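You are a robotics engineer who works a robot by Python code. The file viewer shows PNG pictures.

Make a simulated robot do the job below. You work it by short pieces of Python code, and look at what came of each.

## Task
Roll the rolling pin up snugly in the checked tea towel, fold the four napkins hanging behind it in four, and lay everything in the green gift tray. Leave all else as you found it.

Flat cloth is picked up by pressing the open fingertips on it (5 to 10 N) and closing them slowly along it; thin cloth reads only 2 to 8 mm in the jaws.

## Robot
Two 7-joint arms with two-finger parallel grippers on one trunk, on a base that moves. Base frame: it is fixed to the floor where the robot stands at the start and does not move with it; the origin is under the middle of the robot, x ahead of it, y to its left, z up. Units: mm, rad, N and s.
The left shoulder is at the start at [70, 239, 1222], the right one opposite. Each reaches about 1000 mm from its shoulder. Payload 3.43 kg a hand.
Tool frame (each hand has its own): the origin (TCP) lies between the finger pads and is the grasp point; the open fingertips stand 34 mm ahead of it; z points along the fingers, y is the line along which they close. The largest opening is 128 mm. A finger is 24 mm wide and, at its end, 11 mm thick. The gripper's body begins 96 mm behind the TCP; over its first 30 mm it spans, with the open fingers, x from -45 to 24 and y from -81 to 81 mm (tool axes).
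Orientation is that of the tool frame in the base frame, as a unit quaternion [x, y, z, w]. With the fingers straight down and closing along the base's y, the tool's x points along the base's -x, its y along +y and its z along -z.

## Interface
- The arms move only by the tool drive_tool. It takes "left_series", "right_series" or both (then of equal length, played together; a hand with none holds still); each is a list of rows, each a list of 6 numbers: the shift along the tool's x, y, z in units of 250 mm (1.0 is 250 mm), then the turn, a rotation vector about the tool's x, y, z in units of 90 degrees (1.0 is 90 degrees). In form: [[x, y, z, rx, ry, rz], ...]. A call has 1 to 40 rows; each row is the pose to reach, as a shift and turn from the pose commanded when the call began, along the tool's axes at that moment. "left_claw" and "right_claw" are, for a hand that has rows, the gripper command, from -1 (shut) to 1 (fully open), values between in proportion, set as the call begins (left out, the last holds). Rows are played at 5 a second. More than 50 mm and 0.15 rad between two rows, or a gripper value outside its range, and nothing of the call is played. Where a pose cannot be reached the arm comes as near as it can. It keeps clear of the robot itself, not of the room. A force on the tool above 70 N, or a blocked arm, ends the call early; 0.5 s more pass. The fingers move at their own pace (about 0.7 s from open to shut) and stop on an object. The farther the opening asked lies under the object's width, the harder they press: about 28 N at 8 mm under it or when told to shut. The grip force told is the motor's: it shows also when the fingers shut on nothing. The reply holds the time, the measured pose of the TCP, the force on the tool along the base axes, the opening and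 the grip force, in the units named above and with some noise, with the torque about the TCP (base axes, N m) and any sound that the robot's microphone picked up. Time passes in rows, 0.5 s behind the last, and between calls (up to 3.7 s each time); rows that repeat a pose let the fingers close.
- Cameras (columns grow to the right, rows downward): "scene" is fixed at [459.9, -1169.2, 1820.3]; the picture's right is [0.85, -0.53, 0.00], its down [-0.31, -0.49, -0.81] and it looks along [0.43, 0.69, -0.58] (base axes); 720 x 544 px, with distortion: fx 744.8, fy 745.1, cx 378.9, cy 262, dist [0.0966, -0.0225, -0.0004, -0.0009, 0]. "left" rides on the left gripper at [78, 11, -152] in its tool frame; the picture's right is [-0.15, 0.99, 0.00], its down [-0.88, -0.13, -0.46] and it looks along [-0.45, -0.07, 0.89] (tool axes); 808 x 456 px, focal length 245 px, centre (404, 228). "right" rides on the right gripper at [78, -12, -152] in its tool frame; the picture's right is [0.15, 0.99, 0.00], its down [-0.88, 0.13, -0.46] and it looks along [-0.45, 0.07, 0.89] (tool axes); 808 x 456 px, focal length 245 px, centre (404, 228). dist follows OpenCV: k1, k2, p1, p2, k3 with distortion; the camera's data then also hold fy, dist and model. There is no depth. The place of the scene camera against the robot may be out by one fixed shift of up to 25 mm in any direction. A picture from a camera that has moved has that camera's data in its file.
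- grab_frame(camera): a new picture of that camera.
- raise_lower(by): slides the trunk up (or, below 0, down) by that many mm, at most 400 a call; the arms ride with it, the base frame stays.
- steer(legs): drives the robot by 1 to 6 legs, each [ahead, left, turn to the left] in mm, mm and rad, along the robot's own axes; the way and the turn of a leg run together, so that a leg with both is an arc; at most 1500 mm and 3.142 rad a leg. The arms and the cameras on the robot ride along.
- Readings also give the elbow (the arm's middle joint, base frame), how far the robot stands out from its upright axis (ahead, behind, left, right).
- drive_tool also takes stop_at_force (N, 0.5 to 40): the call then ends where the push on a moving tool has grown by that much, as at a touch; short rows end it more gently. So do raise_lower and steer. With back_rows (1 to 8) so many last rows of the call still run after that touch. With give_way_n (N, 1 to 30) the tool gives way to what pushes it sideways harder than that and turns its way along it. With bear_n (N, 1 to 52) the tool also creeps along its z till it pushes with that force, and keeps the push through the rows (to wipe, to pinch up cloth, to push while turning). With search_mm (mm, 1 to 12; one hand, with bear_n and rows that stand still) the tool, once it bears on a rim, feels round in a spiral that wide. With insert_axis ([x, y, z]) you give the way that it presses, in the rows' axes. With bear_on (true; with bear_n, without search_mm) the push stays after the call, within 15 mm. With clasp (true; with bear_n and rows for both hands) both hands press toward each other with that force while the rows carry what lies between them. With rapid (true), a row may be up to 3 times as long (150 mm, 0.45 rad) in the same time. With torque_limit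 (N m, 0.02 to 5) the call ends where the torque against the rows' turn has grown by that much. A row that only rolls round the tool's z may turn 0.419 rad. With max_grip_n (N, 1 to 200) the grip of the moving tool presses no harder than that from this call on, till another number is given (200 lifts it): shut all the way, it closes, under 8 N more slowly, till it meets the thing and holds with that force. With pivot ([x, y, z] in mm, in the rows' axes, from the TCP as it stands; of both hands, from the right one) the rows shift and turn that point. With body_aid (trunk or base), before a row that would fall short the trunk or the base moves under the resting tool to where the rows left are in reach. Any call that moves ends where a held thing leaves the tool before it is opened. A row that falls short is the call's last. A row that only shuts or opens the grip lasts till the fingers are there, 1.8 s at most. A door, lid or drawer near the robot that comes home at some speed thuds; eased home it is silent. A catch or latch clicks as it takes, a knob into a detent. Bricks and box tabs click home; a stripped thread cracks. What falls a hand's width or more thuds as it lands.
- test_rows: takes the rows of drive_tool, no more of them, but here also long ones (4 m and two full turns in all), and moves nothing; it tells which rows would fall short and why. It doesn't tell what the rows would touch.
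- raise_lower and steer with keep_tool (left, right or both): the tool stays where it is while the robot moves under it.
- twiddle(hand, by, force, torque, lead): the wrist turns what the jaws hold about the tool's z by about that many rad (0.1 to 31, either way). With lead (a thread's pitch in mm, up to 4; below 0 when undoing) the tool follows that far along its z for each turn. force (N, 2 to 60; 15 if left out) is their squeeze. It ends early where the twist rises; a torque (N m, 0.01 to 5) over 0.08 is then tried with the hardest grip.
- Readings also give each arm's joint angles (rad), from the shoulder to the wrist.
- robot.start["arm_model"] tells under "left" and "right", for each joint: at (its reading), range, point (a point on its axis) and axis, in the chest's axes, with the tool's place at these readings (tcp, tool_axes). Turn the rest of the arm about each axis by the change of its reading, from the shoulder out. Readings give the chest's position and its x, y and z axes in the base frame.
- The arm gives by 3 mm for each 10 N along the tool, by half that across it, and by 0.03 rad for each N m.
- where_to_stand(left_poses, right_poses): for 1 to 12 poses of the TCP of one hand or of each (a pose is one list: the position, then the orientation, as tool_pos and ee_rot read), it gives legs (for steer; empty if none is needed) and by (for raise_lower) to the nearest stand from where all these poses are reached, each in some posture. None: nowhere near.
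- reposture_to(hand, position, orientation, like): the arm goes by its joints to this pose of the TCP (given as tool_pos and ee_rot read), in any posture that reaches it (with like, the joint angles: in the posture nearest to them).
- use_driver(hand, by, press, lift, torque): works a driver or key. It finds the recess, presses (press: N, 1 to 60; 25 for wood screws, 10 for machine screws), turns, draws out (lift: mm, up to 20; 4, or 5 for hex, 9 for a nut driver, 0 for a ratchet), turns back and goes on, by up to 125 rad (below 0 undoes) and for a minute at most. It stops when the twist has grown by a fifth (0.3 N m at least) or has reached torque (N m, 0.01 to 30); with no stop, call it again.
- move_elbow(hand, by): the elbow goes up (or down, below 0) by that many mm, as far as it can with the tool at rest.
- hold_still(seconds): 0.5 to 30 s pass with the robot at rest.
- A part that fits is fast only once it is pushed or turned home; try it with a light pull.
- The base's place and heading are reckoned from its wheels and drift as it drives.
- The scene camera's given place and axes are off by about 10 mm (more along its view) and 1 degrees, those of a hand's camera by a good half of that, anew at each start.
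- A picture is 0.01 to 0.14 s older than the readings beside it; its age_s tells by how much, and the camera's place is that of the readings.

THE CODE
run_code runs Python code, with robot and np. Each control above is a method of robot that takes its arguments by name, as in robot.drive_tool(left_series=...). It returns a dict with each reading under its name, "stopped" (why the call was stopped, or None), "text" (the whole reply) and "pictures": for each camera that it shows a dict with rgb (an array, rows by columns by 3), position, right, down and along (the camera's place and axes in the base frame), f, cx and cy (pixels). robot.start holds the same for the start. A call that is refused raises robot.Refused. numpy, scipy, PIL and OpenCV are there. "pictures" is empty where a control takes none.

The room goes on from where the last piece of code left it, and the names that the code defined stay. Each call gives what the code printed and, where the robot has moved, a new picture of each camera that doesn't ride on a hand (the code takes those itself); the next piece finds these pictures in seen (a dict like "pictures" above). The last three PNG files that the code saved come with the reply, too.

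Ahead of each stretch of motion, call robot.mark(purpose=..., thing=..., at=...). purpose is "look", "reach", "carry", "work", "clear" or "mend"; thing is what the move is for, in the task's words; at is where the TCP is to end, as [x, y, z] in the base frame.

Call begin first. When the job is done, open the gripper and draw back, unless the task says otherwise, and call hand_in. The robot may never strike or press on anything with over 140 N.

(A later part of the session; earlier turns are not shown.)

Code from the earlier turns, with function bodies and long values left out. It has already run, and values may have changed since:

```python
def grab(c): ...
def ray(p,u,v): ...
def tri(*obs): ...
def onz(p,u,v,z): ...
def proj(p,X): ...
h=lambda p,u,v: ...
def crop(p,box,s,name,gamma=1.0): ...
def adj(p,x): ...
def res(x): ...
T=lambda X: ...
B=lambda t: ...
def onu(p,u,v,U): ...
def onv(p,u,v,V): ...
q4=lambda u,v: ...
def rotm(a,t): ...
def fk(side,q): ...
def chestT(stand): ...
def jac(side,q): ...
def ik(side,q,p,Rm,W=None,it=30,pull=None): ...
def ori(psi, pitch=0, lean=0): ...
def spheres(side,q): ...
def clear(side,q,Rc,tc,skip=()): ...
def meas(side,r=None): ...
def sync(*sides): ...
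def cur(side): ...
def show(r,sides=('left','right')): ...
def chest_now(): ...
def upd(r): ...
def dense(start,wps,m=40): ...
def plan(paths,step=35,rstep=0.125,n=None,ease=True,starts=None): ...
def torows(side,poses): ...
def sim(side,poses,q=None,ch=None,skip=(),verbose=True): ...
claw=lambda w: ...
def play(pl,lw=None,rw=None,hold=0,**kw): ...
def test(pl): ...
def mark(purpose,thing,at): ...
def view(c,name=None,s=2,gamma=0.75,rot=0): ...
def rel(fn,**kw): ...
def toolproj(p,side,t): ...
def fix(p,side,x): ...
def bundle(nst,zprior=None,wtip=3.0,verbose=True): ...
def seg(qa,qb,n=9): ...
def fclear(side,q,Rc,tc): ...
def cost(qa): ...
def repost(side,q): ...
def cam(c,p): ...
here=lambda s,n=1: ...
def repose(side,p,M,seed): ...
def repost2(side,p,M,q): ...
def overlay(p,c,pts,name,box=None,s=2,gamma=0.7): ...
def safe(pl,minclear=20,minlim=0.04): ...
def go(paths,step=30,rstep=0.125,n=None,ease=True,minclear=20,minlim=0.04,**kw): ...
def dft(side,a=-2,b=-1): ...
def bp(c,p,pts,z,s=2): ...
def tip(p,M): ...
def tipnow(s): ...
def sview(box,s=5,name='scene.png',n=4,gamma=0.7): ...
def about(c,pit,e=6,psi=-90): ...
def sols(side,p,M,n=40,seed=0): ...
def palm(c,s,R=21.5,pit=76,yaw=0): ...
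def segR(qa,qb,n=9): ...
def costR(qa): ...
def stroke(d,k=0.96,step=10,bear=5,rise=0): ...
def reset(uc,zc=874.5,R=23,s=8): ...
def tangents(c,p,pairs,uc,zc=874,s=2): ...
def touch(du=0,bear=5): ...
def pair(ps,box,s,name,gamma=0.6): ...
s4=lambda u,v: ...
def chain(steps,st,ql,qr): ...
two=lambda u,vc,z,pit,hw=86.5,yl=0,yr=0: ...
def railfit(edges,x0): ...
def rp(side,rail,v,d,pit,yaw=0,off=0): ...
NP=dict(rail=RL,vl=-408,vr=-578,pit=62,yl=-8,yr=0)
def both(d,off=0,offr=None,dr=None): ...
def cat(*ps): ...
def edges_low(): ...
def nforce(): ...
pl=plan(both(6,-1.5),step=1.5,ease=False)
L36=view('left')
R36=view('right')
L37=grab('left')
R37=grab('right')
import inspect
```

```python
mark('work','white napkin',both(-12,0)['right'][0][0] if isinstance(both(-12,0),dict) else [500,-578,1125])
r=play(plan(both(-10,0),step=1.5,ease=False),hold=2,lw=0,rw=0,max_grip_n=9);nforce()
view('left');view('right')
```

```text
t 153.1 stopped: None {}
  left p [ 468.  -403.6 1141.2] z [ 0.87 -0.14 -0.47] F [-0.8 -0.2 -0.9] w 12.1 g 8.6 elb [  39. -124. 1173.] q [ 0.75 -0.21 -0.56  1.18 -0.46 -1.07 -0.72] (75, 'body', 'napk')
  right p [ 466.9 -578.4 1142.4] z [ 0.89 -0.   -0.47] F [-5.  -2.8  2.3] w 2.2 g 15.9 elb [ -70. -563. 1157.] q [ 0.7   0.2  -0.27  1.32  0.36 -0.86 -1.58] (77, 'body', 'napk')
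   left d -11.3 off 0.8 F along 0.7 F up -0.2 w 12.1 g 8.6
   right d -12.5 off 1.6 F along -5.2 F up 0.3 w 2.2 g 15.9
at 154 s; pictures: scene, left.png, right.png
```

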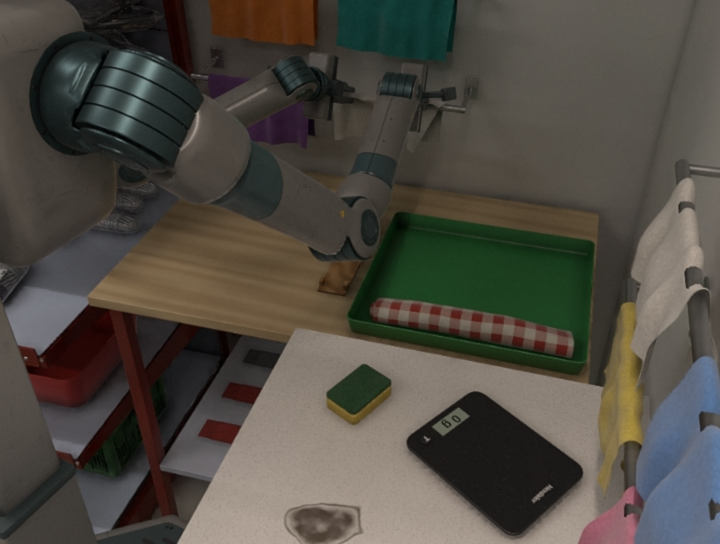

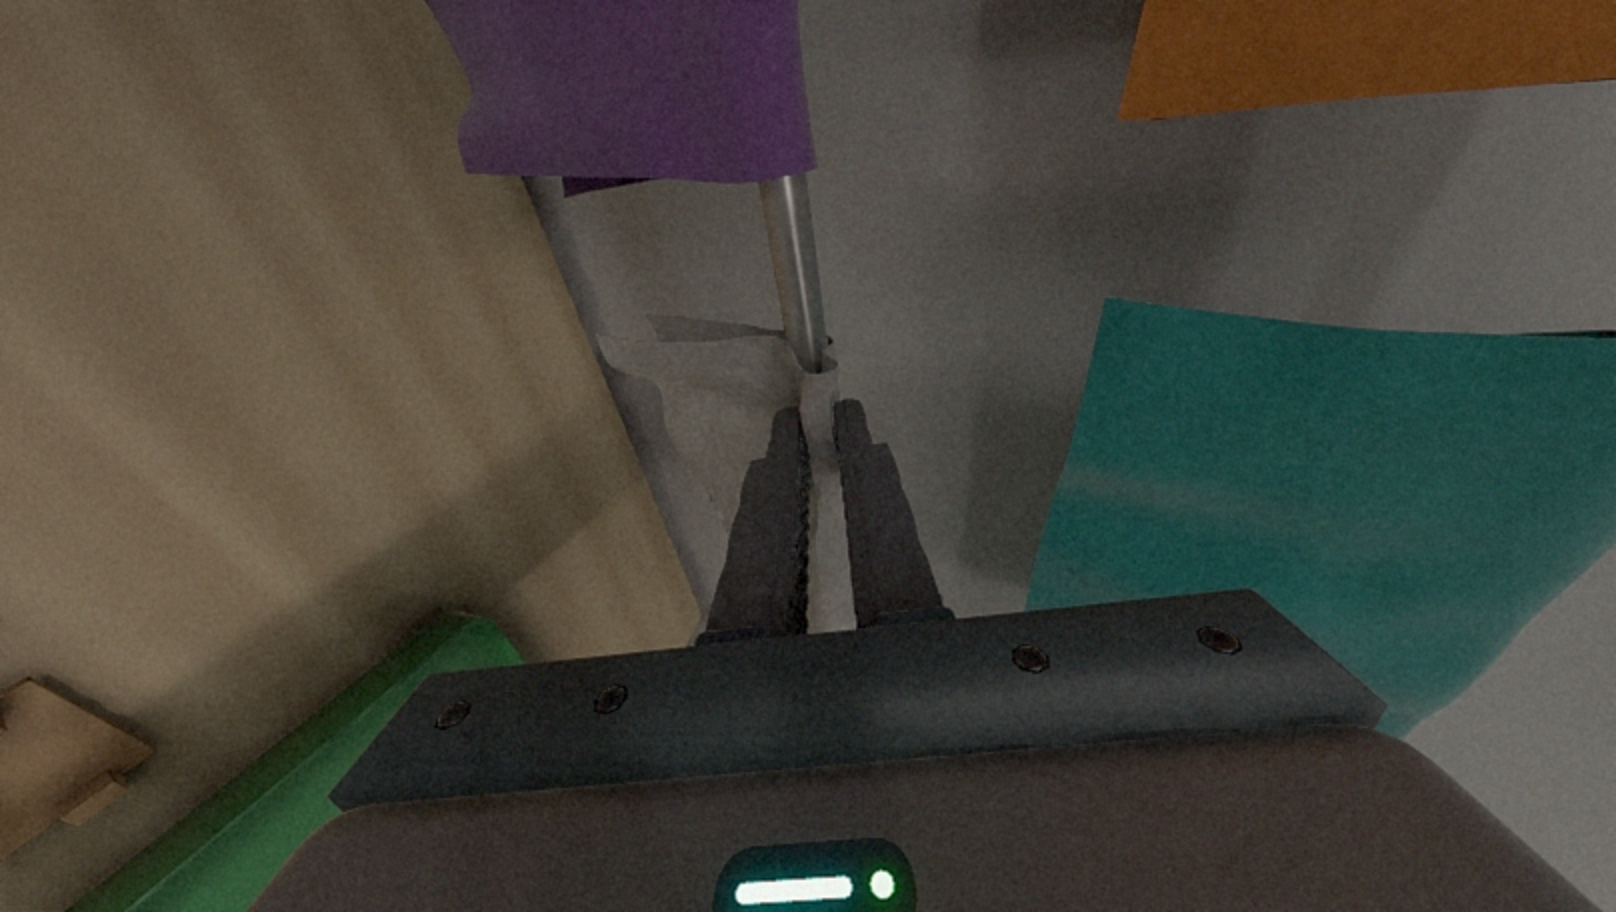

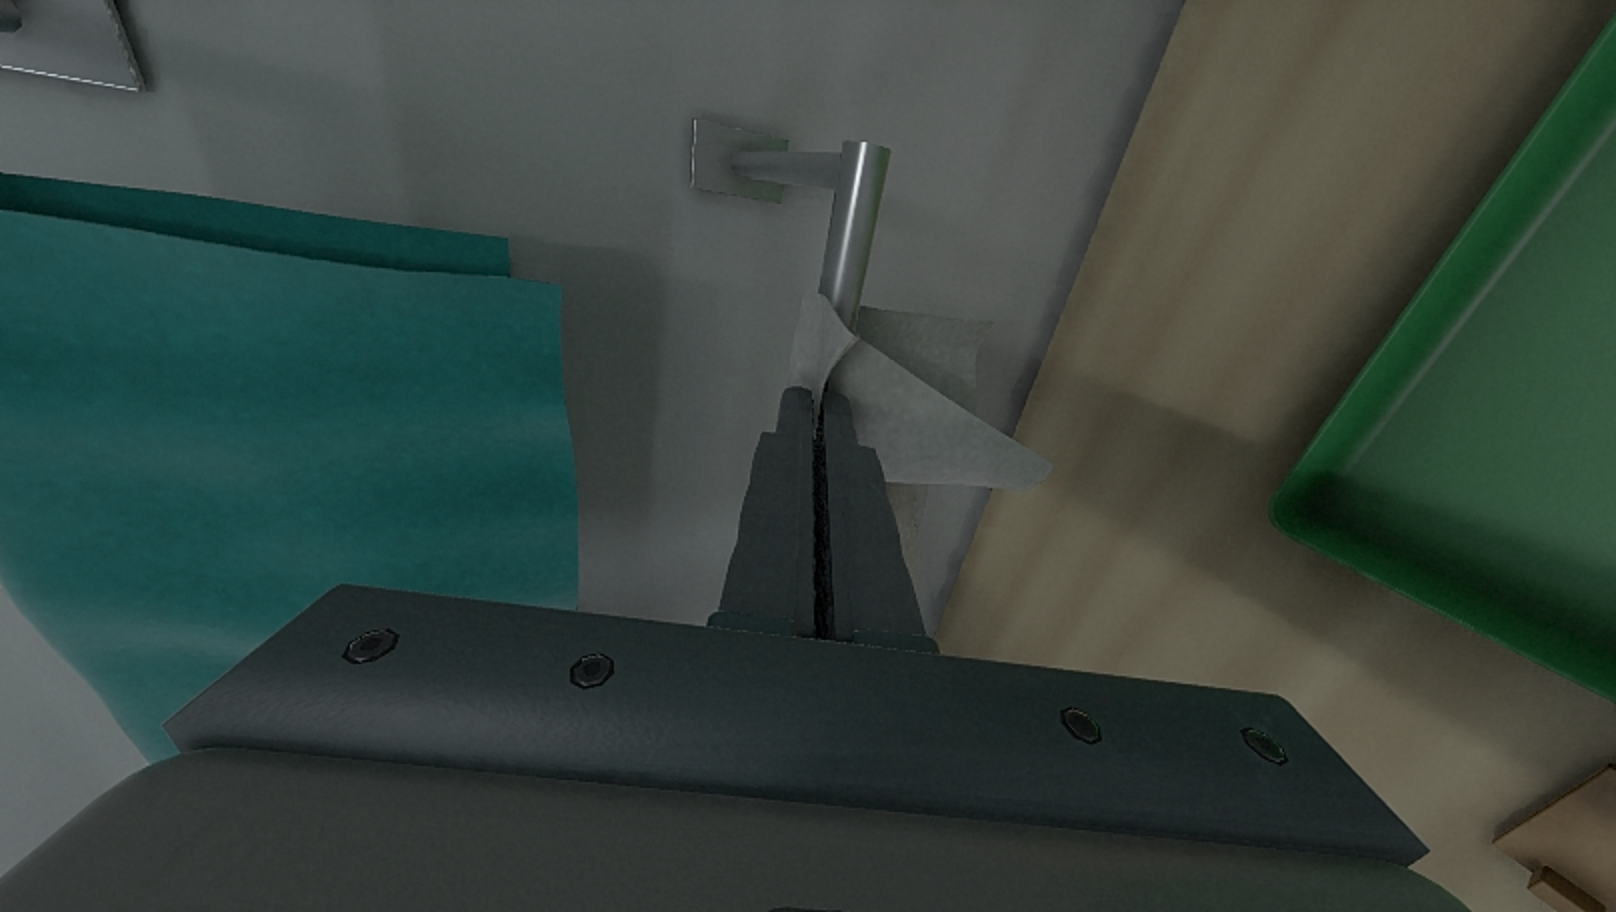

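```python
r=play(plan(both(-17,0),step=1.5,ease=False),hold=3,lw=0,rw=0,max_grip_n=9);nforce()
view('left');view('right')
```

```text
t 156.0 stopped: None {}
  left p [ 462.5 -404.4 1143.9] z [ 0.87 -0.14 -0.47] F [-1.5  0.1 -0.5] w 12.1 g 7.7 elb [  36. -124. 1169.] q [ 0.74 -0.21 -0.56  1.21 -0.46 -1.09 -0.73] (80, 'body', 'napk')
  right p [ 461.8 -578.4 1142.9] z [ 0.88  0.   -0.47] F [-0.4 -1.4  0. ] w 2.2 g 15.4 elb [ -75. -565. 1154.] q [ 0.69  0.21 -0.27  1.35  0.36 -0.88 -1.57] (82, 'body', 'napk')
   left d -17.5 off 0.5 F along -0.0 F up -0.1 w 12.1 g 7.7
   right d -17.3 off -0.4 F along -0.0 F up 0.4 w 2.2 g 15.4
at 156 s; pictures: scene, left.png, right.png
```

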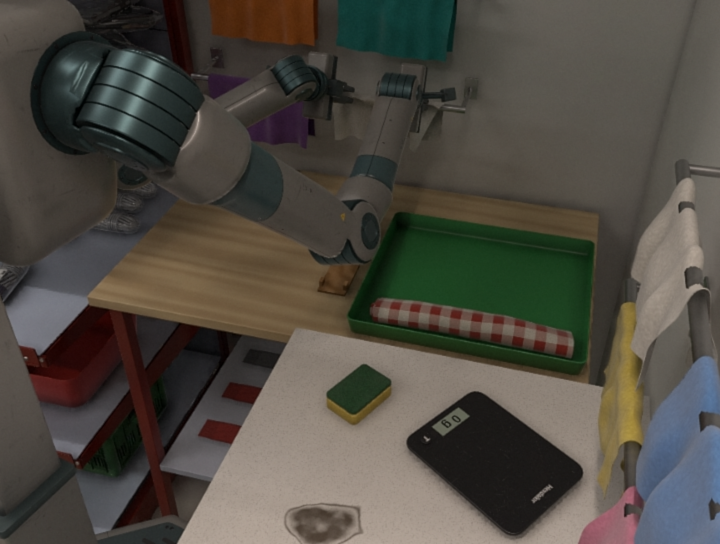

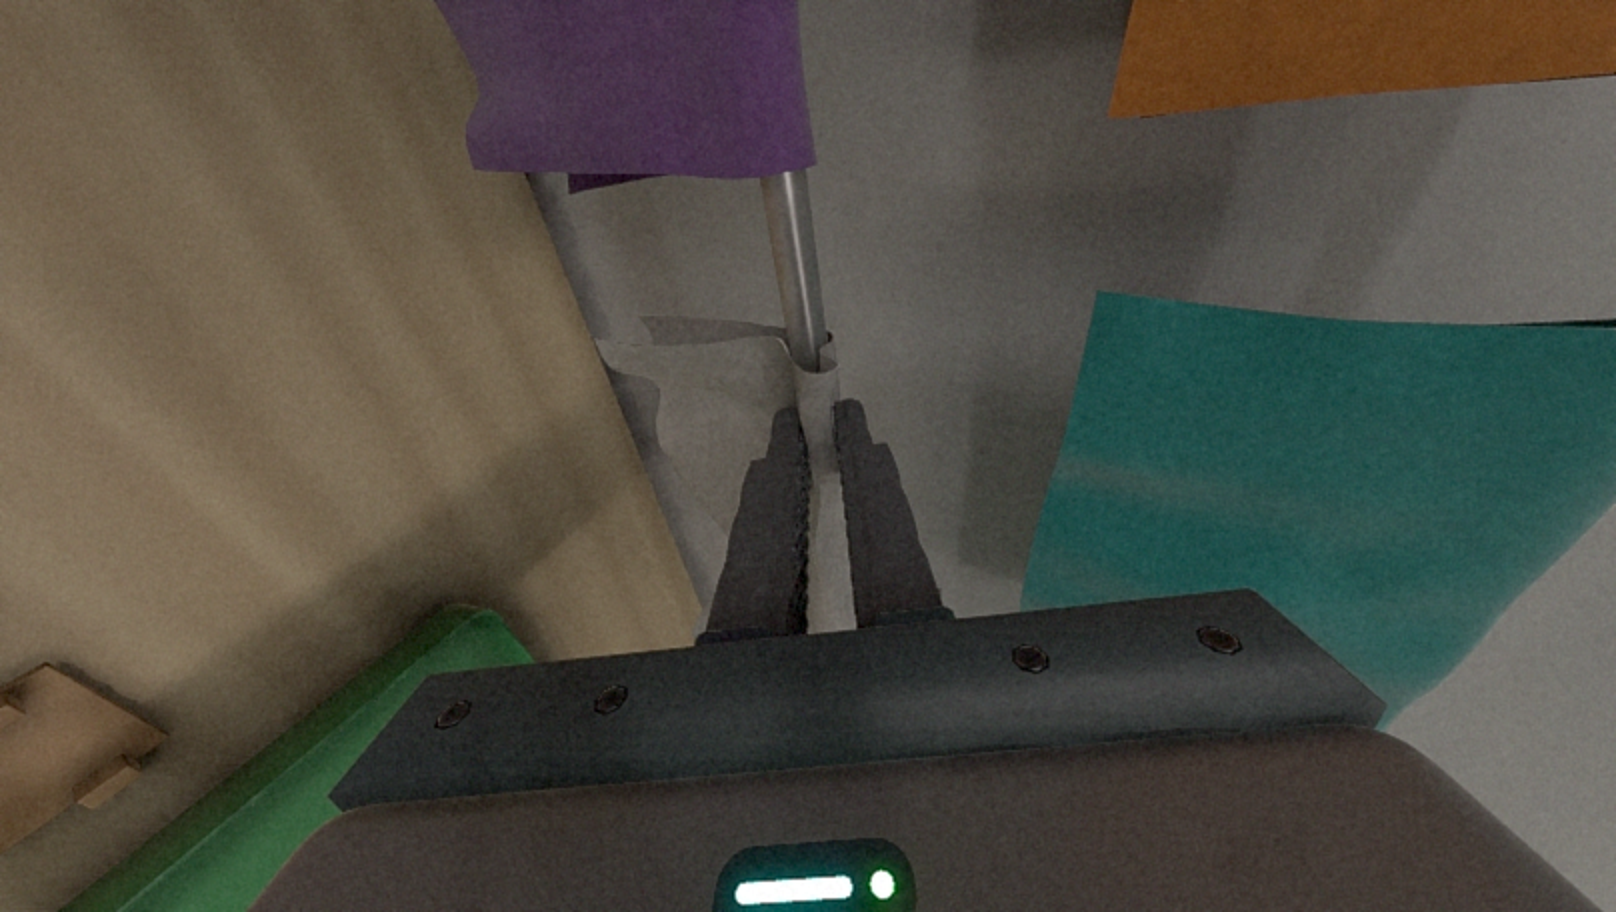

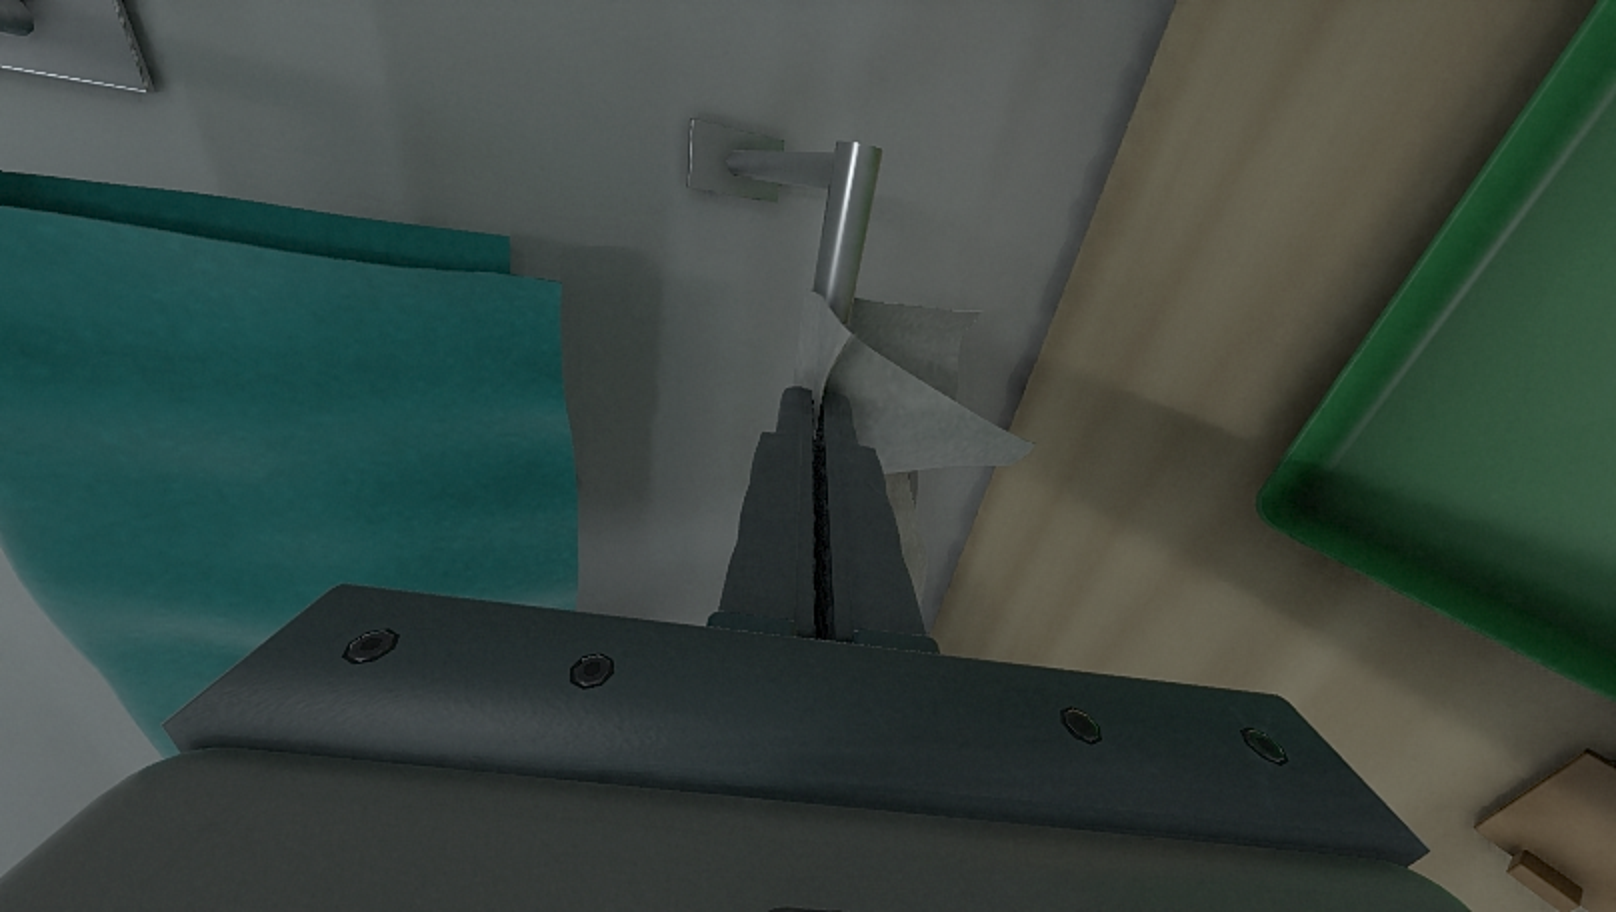

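```python
import PIL.Image as Im, cv2
def avg(c,n=4):
    ims=[robot.grab_frame(camera=c)['pictures'][c] for _ in range(n)]
    a=np.mean([i['rgb'].astype(float) for i in ims],0)
    p=dict(ims[-1]);p['rgb']=a.astype(np.uint8);return p
def zoom(c,box,s=6,name=None,gamma=0.6,n=4):
    p=avg(c,n);x0,y0,x1,y1=[int(b/2) for b in box]
    a=p['rgb'][y0:y1,x0:x1].astype(float)/255
    a=(a/max(a.max(),1e-3))**gamma
    Im.fromarray((a*255).astype(np.uint8)).resize(((x1-x0)*s,(y1-y0)*s),Im.BICUBIC).save(name or c+'_z.png');return p
zoom('left',(560,260,1000,640),5);zoom('right',(660,240,1100,640),5)
```

```text
at 156 s; pictures: left_z.png, right_z.png
```

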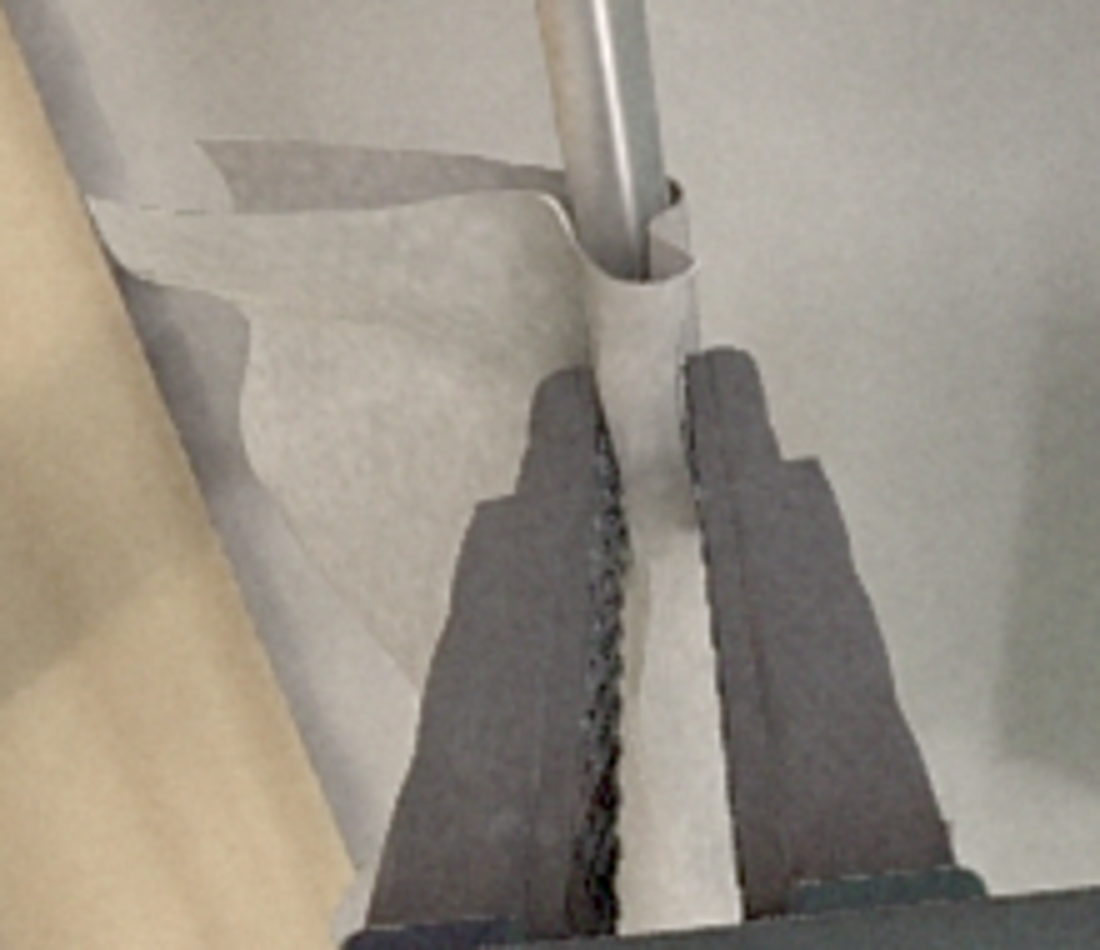

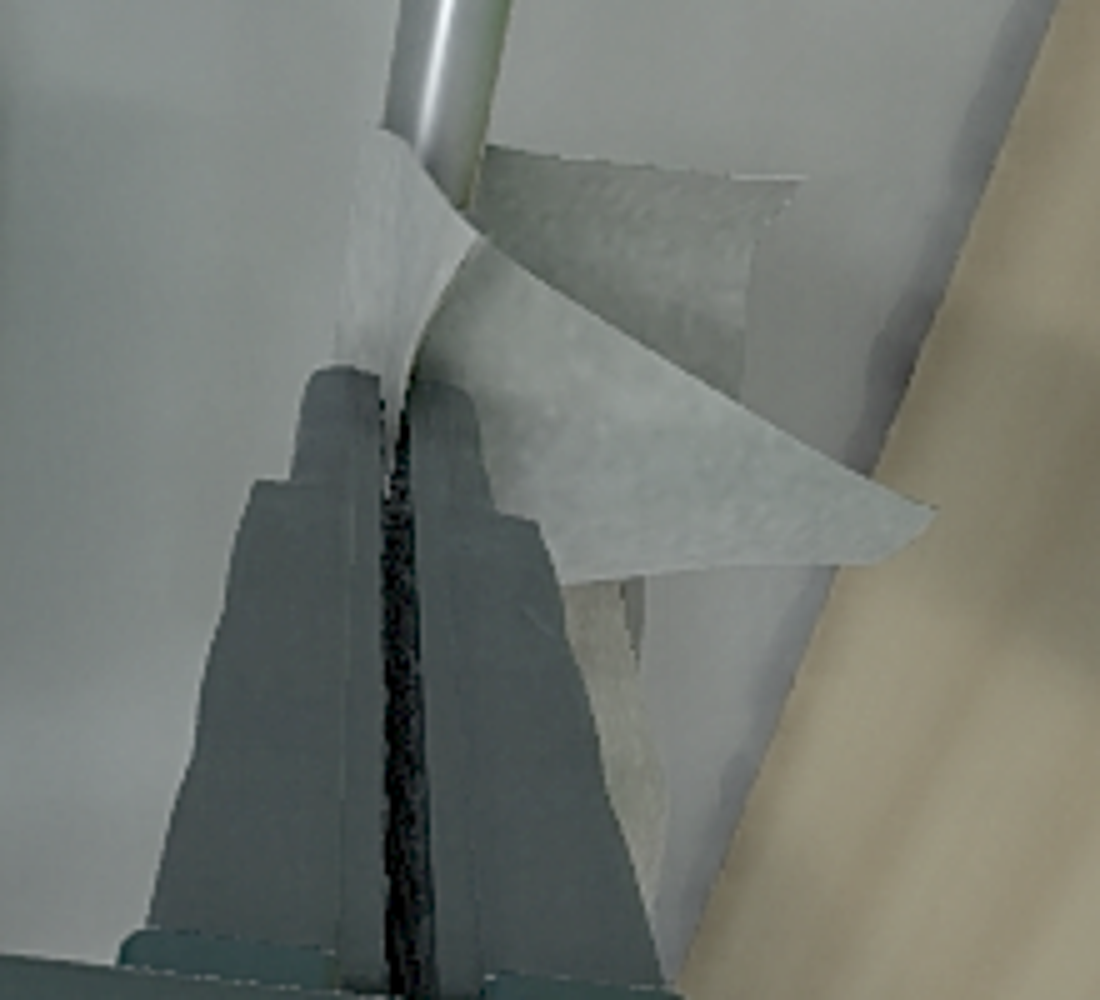

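```python
print(both(-17,0))
print(two(430,-480,1190,62,hw=86,yl=-8))
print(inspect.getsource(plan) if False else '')
p=cat(two(440,-478,1175,62,hw=86,yl=-8),two(360,-420,1175,60,hw=86,yl=-8),two(300,-330,1090,50,hw=86,yl=-8))
pl=plan(p,step=22)
print(safe(pl)); print({k:len(v) for k,v in pl.items()} if isinstance(pl,dict) else len(pl))
```

```text
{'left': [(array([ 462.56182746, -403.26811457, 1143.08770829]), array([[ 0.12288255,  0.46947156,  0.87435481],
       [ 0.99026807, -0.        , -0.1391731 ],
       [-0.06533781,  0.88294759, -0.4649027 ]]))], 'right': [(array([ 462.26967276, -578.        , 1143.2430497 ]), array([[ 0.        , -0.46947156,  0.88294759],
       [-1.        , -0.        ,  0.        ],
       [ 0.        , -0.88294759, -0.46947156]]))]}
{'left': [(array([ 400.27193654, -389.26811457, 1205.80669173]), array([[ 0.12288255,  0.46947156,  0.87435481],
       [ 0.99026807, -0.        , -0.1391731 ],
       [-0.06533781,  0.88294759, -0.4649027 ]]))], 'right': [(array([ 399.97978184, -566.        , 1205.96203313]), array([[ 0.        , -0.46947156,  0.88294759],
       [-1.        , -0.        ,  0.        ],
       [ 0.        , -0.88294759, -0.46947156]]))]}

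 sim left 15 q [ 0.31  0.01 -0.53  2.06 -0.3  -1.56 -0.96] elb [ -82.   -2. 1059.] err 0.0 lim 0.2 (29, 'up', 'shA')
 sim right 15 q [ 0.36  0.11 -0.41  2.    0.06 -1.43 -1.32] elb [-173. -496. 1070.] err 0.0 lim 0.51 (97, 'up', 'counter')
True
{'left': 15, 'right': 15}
at 156 s; pictures: scene
```

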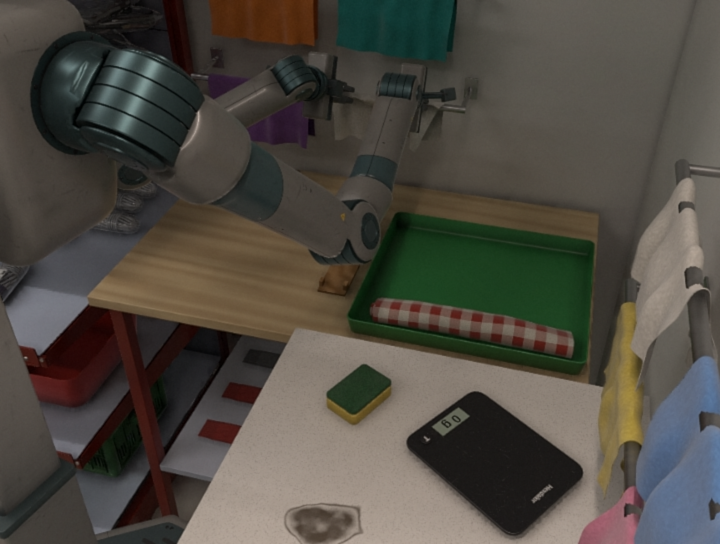

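```python
def trial(p,step=25):
    pl=plan(p,step=step)
    out={}
    for s in pl:
        print(s,len(pl[s]))
    safe(pl)
    return pl
import io,contextlib
for vc,yl in [(-280,-8),(-290,0),(-290,8)]:
  print('---',vc,yl)
  W=[two(440,-480,1175,62,hw=85,yl=-8),two(365,-430,1170,58,hw=85,yl=(yl-8)/2),two(320,-350,1090,48,hw=85,yl=yl),two(300,vc,1005,42,hw=85,yl=yl),two(160,vc,860,45,hw=85,yl=yl)]
  for k in (2,3,4,5):
    safe(plan(cat(*W[:k]),step=25))
```

```text
--- -280 -8
 sim left 8 q [ 0.53 -0.15 -0.6   1.8  -0.43 -1.49 -0.91] elb [ -20.  -87. 1110.] err 0.0 lim 0.2 (66, 'up', 'shA')
 sim right 8 q [ 0.52  0.23 -0.27  1.89  0.25 -1.31 -1.4 ] elb [-131. -560. 1110.] err 0.0 lim 0.61 (137, 'up', 'counter')
 sim left 13 q [ 0.37 -0.03 -0.52  1.97 -0.28 -1.57 -0.96] elb [ -63.  -25. 1070.] err 0.0 lim 0.2 (29, 'up', 'shA')
 sim right 13 q [ 0.42  0.13 -0.39  1.93  0.12 -1.44 -1.33] elb [-152. -510. 1083.] err 0.0 lim 0.53 (110, 'up', 'counter')
 sim left 17 q [ 0.23  0.09 -0.43  1.98 -0.15 -1.48 -0.97] elb [-104.   41. 1049.] err 0.0 lim 0.2 (18, 'fore', 'shA')
 sim right 17 q [ 0.34  0.04 -0.49  1.82 -0.01 -1.4  -1.27] elb [-173. -461. 1065.] err 0.0 lim 0.44 (92, 'up', 'counter')
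 sim left 25 q [-0.17  0.1  -0.55  1.91 -0.47 -1.06 -0.75] elb [-268.   82. 1033.] err 0.0 lim 0.2 (21, 'fore', 'shA')
 sim right 25 q [-0.07  0.16 -0.53  1.86 -0.18 -0.98 -1.18] elb [-351. -471. 1032.] err 0.0 lim 0.44 (42, 'body', 'table')
--- -290 0
 sim left 8 q [ 0.54 -0.18 -0.61  1.76 -0.5  -1.53 -0.89] elb [ -19. -100. 1115.] err 0.0 lim 0.2 (77, 'up', 'shA')
 sim right 8 q [ 0.52  0.23 -0.27  1.89  0.25 -1.31 -1.4 ] elb [-131. -560. 1110.] err 0.0 lim 0.61 (137, 'up', 'counter')
 sim left 13 q [ 0.4  -0.09 -0.56  1.9  -0.44 -1.65 -0.93] elb [ -60.  -52. 1078.] err 0.0 lim 0.2 (50, 'up', 'shA')
 sim right 13 q [ 0.42  0.13 -0.39  1.93  0.12 -1.44 -1.33] elb [-152. -510. 1083.] err 0.0 lim 0.53 (110, 'up', 'counter')
 sim left 17 q [ 0.26  0.02 -0.49  1.91 -0.33 -1.57 -0.93] elb [ -98.    5. 1053.] err 0.0 lim 0.2 (40, 'up', 'shA')
 sim right 17 q [ 0.34  0.05 -0.48  1.82  0.01 -1.39 -1.28] elb [-174. -467. 1065.] err 0.0 lim 0.45 (92, 'up', 'counter')
 sim left 25 q [-0.1   0.06 -0.65  1.84 -0.63 -1.23 -0.64] elb [-248.   53. 1030.] err 0.0 lim 0.2 (40, 'up', 'shA')
 sim right 25 q [-0.07  0.17 -0.51  1.86 -0.15 -0.98 -1.19] elb [-353. -476. 1033.] err 0.0 lim 0.46 (42, 'body', 'table')
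--- -290 8
 sim left 8 q [ 0.56 -0.21 -0.63  1.71 -0.57 -1.56 -0.86] elb [ -19. -113. 1121.] err 0.0 lim 0.2 (88, 'up', 'shA')
 sim right 8 q [ 0.52  0.23 -0.27  1.89  0.25 -1.31 -1.4 ] elb [-131. -560. 1110.] err 0.0 lim 0.61 (137, 'up', 'counter')
 sim left 13 q [ 0.43 -0.14 -0.6   1.8  -0.59 -1.72 -0.9 ] elb [ -55.  -78. 1088.] err 0.0 lim 0.2 (70, 'up', 'shA')
 sim right 13 q [ 0.42  0.13 -0.39  1.93  0.12 -1.44 -1.33] elb [-152. -510. 1083.] err 0.0 lim 0.53 (110, 'up', 'counter')
 sim left 17 q [ 0.3  -0.04 -0.53  1.83 -0.48 -1.65 -0.9 ] elb [ -91.  -22. 1059.] err 0.0 lim 0.2 (49, 'up', 'shA')
 sim right 17 q [ 0.34  0.05 -0.48  1.82  0.01 -1.39 -1.28] elb [-174. -467. 1065.] err 0.0 lim 0.45 (92, 'up', 'counter')
 sim left 25 q [-0.05  0.01 -0.71  1.77 -0.74 -1.37 -0.57] elb [-231.   28. 1030.] err 0.0 lim 0.2 (40, 'body', 'table')
 sim right 25 q [-0.07  0.17 -0.51  1.86 -0.15 -0.98 -1.19] elb [-353. -476. 1033.] err 0.0 lim 0.46 (42, 'body', 'table')
at 156 s; pictures: scene
```

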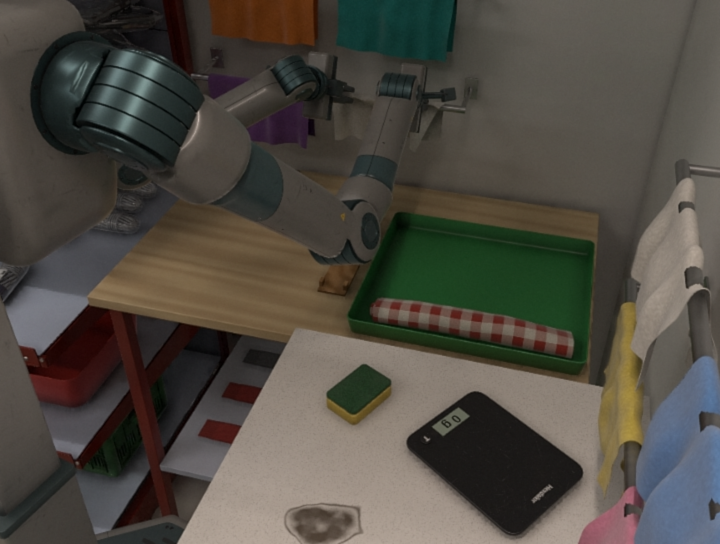

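```python
W=[two(440,-488,1170,62,hw=85,yl=-8),two(350,-460,1160,58,hw=85,yl=-5),two(285,-385,1085,48,hw=85,yl=-2),two(270,-290,1005,42,hw=85,yl=0),two(130,-290,860,45,hw=85,yl=0)]
for k in (2,3,4,5): safe(plan(cat(*W[:k]),step=25))
mark('carry','white napkin',W[4]['right'][0][0])
r=go(cat(*W[:2]),step=16,lw=0,rw=0,max_grip_n=18)
view('left');view('right')
```

```text
sim left 8 q [ 0.53 -0.22 -0.65  1.72 -0.54 -1.5  -0.85] elb [ -32. -116. 1115.] err 0.0 lim 0.18 (91, 'up', 'shB')
 sim right 8 q [ 0.48  0.29 -0.24  1.91  0.31 -1.28 -1.42] elb [-152. -581. 1107.] err 0.0 lim 0.61 (134, 'up', 'counter')
 sim left 13 q [ 0.35 -0.14 -0.62  1.91 -0.49 -1.65 -0.9 ] elb [ -84.  -70. 1073.] err 0.0 lim 0.19 (77, 'up', 'shA')
 sim right 13 q [ 0.36  0.21 -0.34  2.02  0.18 -1.45 -1.34] elb [-186. -539. 1075.] err 0.0 lim 0.49 (102, 'up', 'counter')
 sim left 18 q [ 0.21  0.01 -0.52  1.98 -0.37 -1.6  -0.92] elb [-119.    9. 1046.] err 0.0 lim 0.19 (56, 'fore', 'shA')
 sim right 18 q [ 0.29  0.07 -0.48  1.91 -0.   -1.42 -1.27] elb [-198. -471. 1056.] err 0.0 lim 0.47 (83, 'up', 'counter')
 sim left 26 q [-0.15  0.07 -0.68  1.88 -0.67 -1.24 -0.61] elb [-268.   61. 1032.] err 0.0 lim 0.18 (44, 'body', 'table')
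 sim right 26 q [-0.13  0.19 -0.52  1.93 -0.18 -0.97 -1.17] elb [-382. -481. 1036.] err 0.0 lim 0.48 (44, 'body', 'table')
 sim left 12 q [ 0.53 -0.22 -0.65  1.72 -0.54 -1.5  -0.85] elb [ -32. -116. 1115.] err 0.0 lim 0.18 (91, 'up', 'shB')
 sim right 12 q [ 0.48  0.29 -0.24  1.91  0.31 -1.28 -1.42] elb [-152. -581. 1107.] err 0.0 lim 0.61 (134, 'up', 'counter')
t 158.8 stopped: None {}
  left p [ 321.1 -372.8 1178.8] z [ 0.84 -0.09 -0.53] F [-0.9  0.2 -0.6] w 11.4 g 14.7 elb [ -17. -102. 1118.] q [ 0.56 -0.18 -0.7   1.73 -0.5  -1.54 -0.8 ] (81, 'up', 'shA')
  right p [ 320.2 -546.  1178. ] z [ 0.85  0.   -0.52] F [-0.1 -2.3 -0.2] w 2.2 g 16.9 elb [-156. -580. 1105.] q [ 0.47  0.29 -0.23  1.92  0.32 -1.28 -1.44] (133, 'up', 'counter')
at 160 s; pictures: scene, left.png, right.png
```

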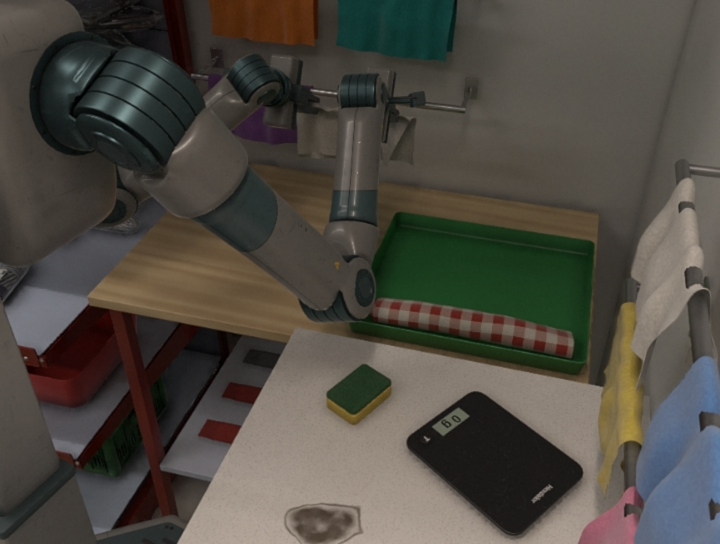

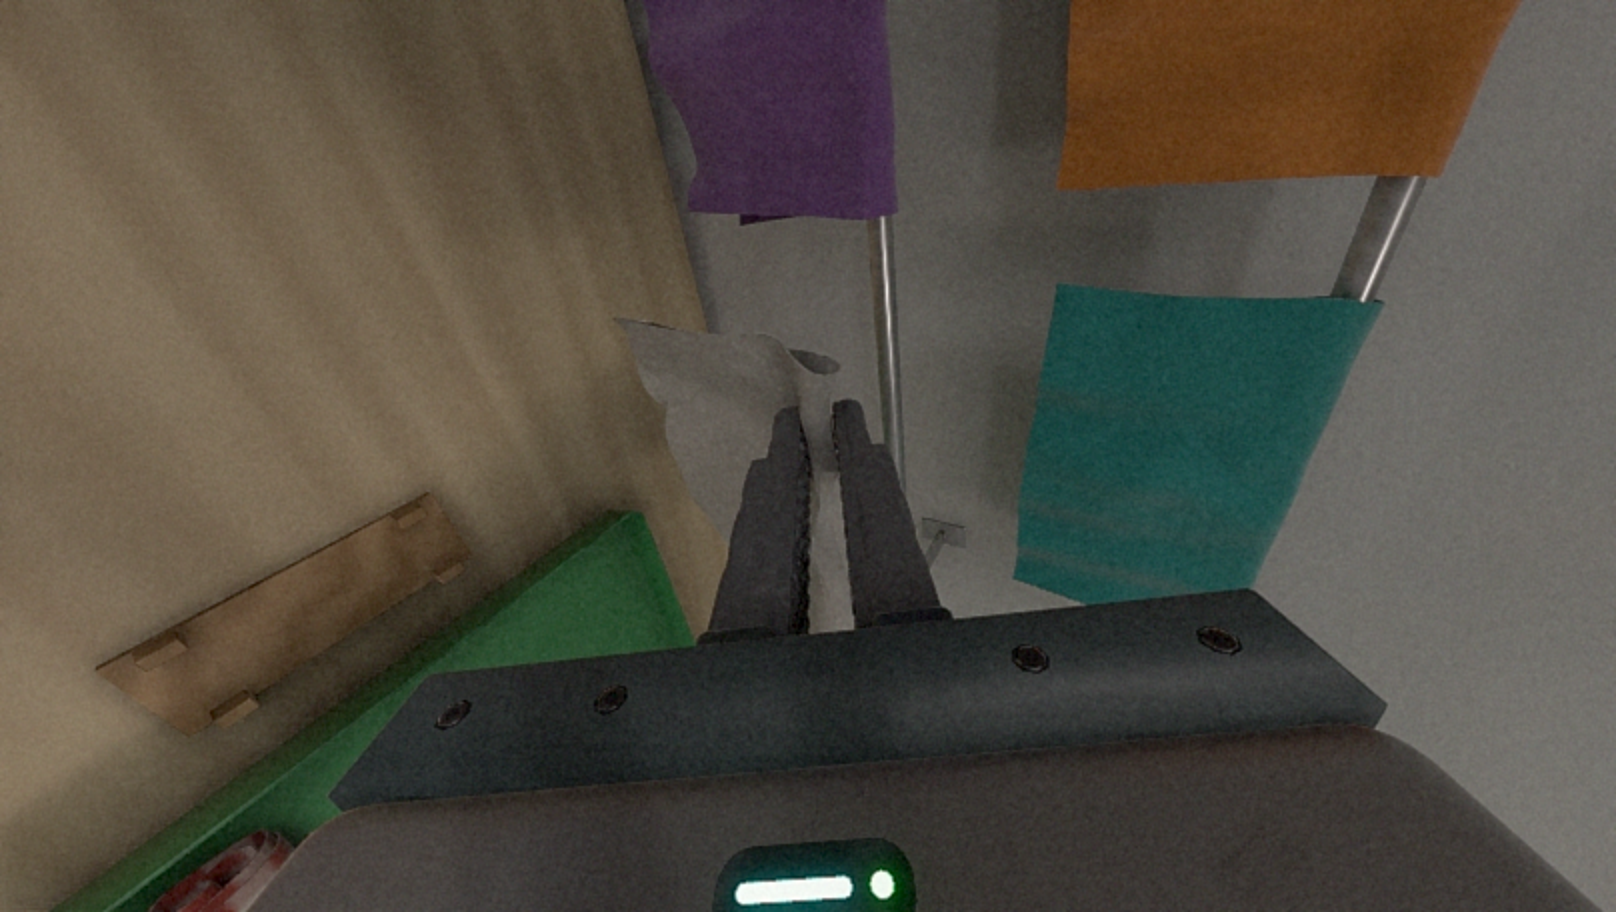

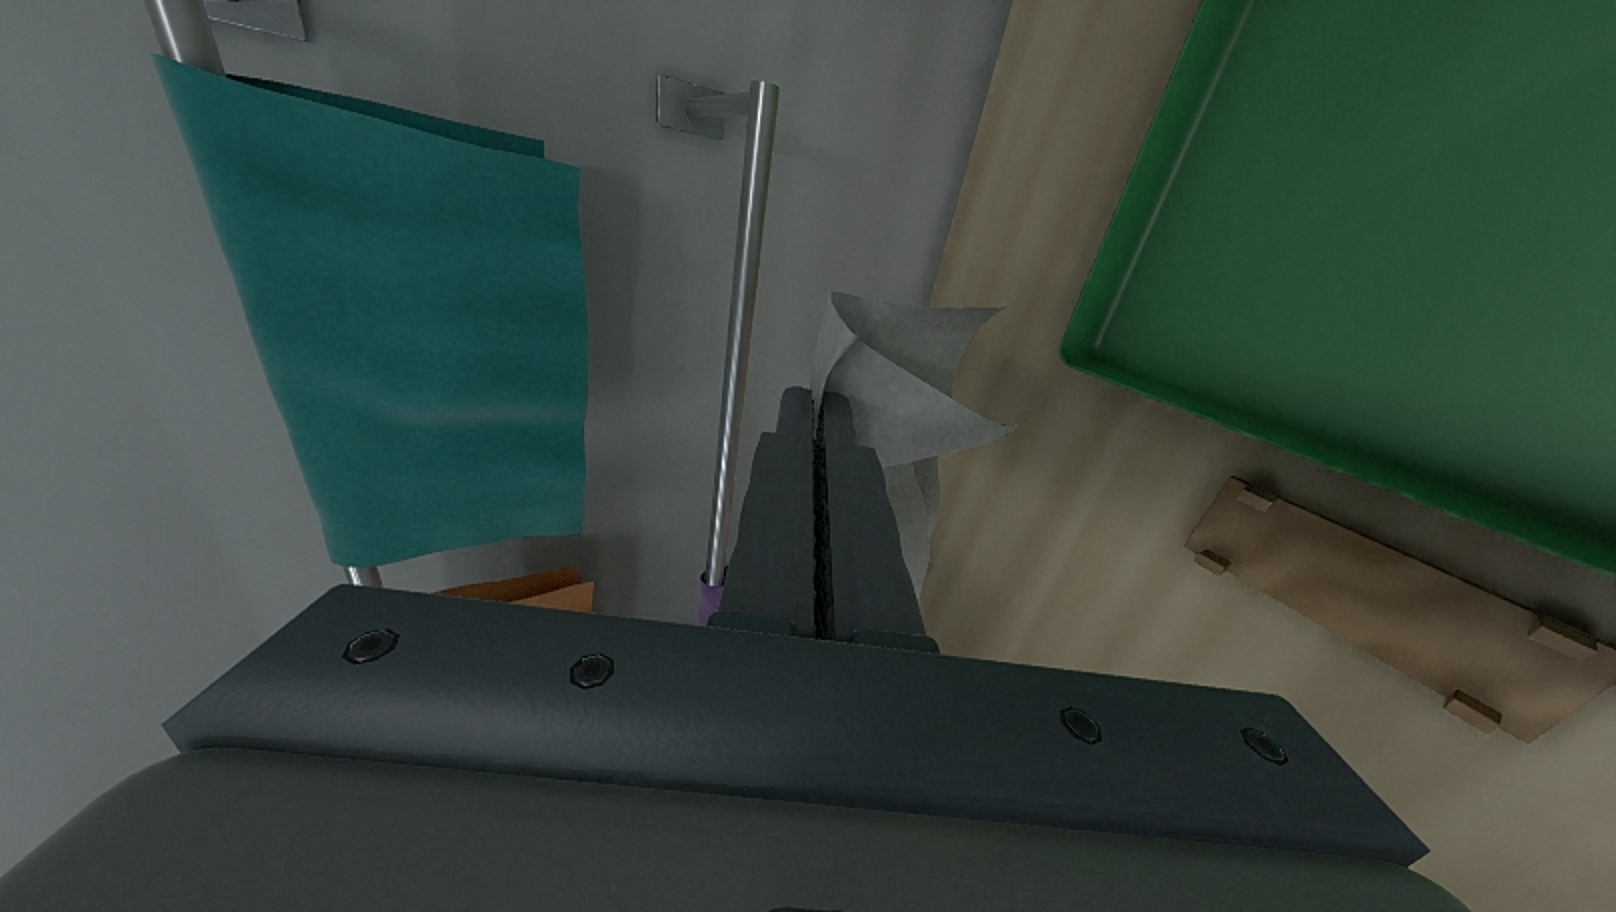

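```python
sview((260,60,460,200),6)
zoom('right',(700,240,1100,640),5);zoom('left',(560,260,1000,660),5)
```

```text
at 161 s; pictures: scene.png, right_z.png, left_z.png
```

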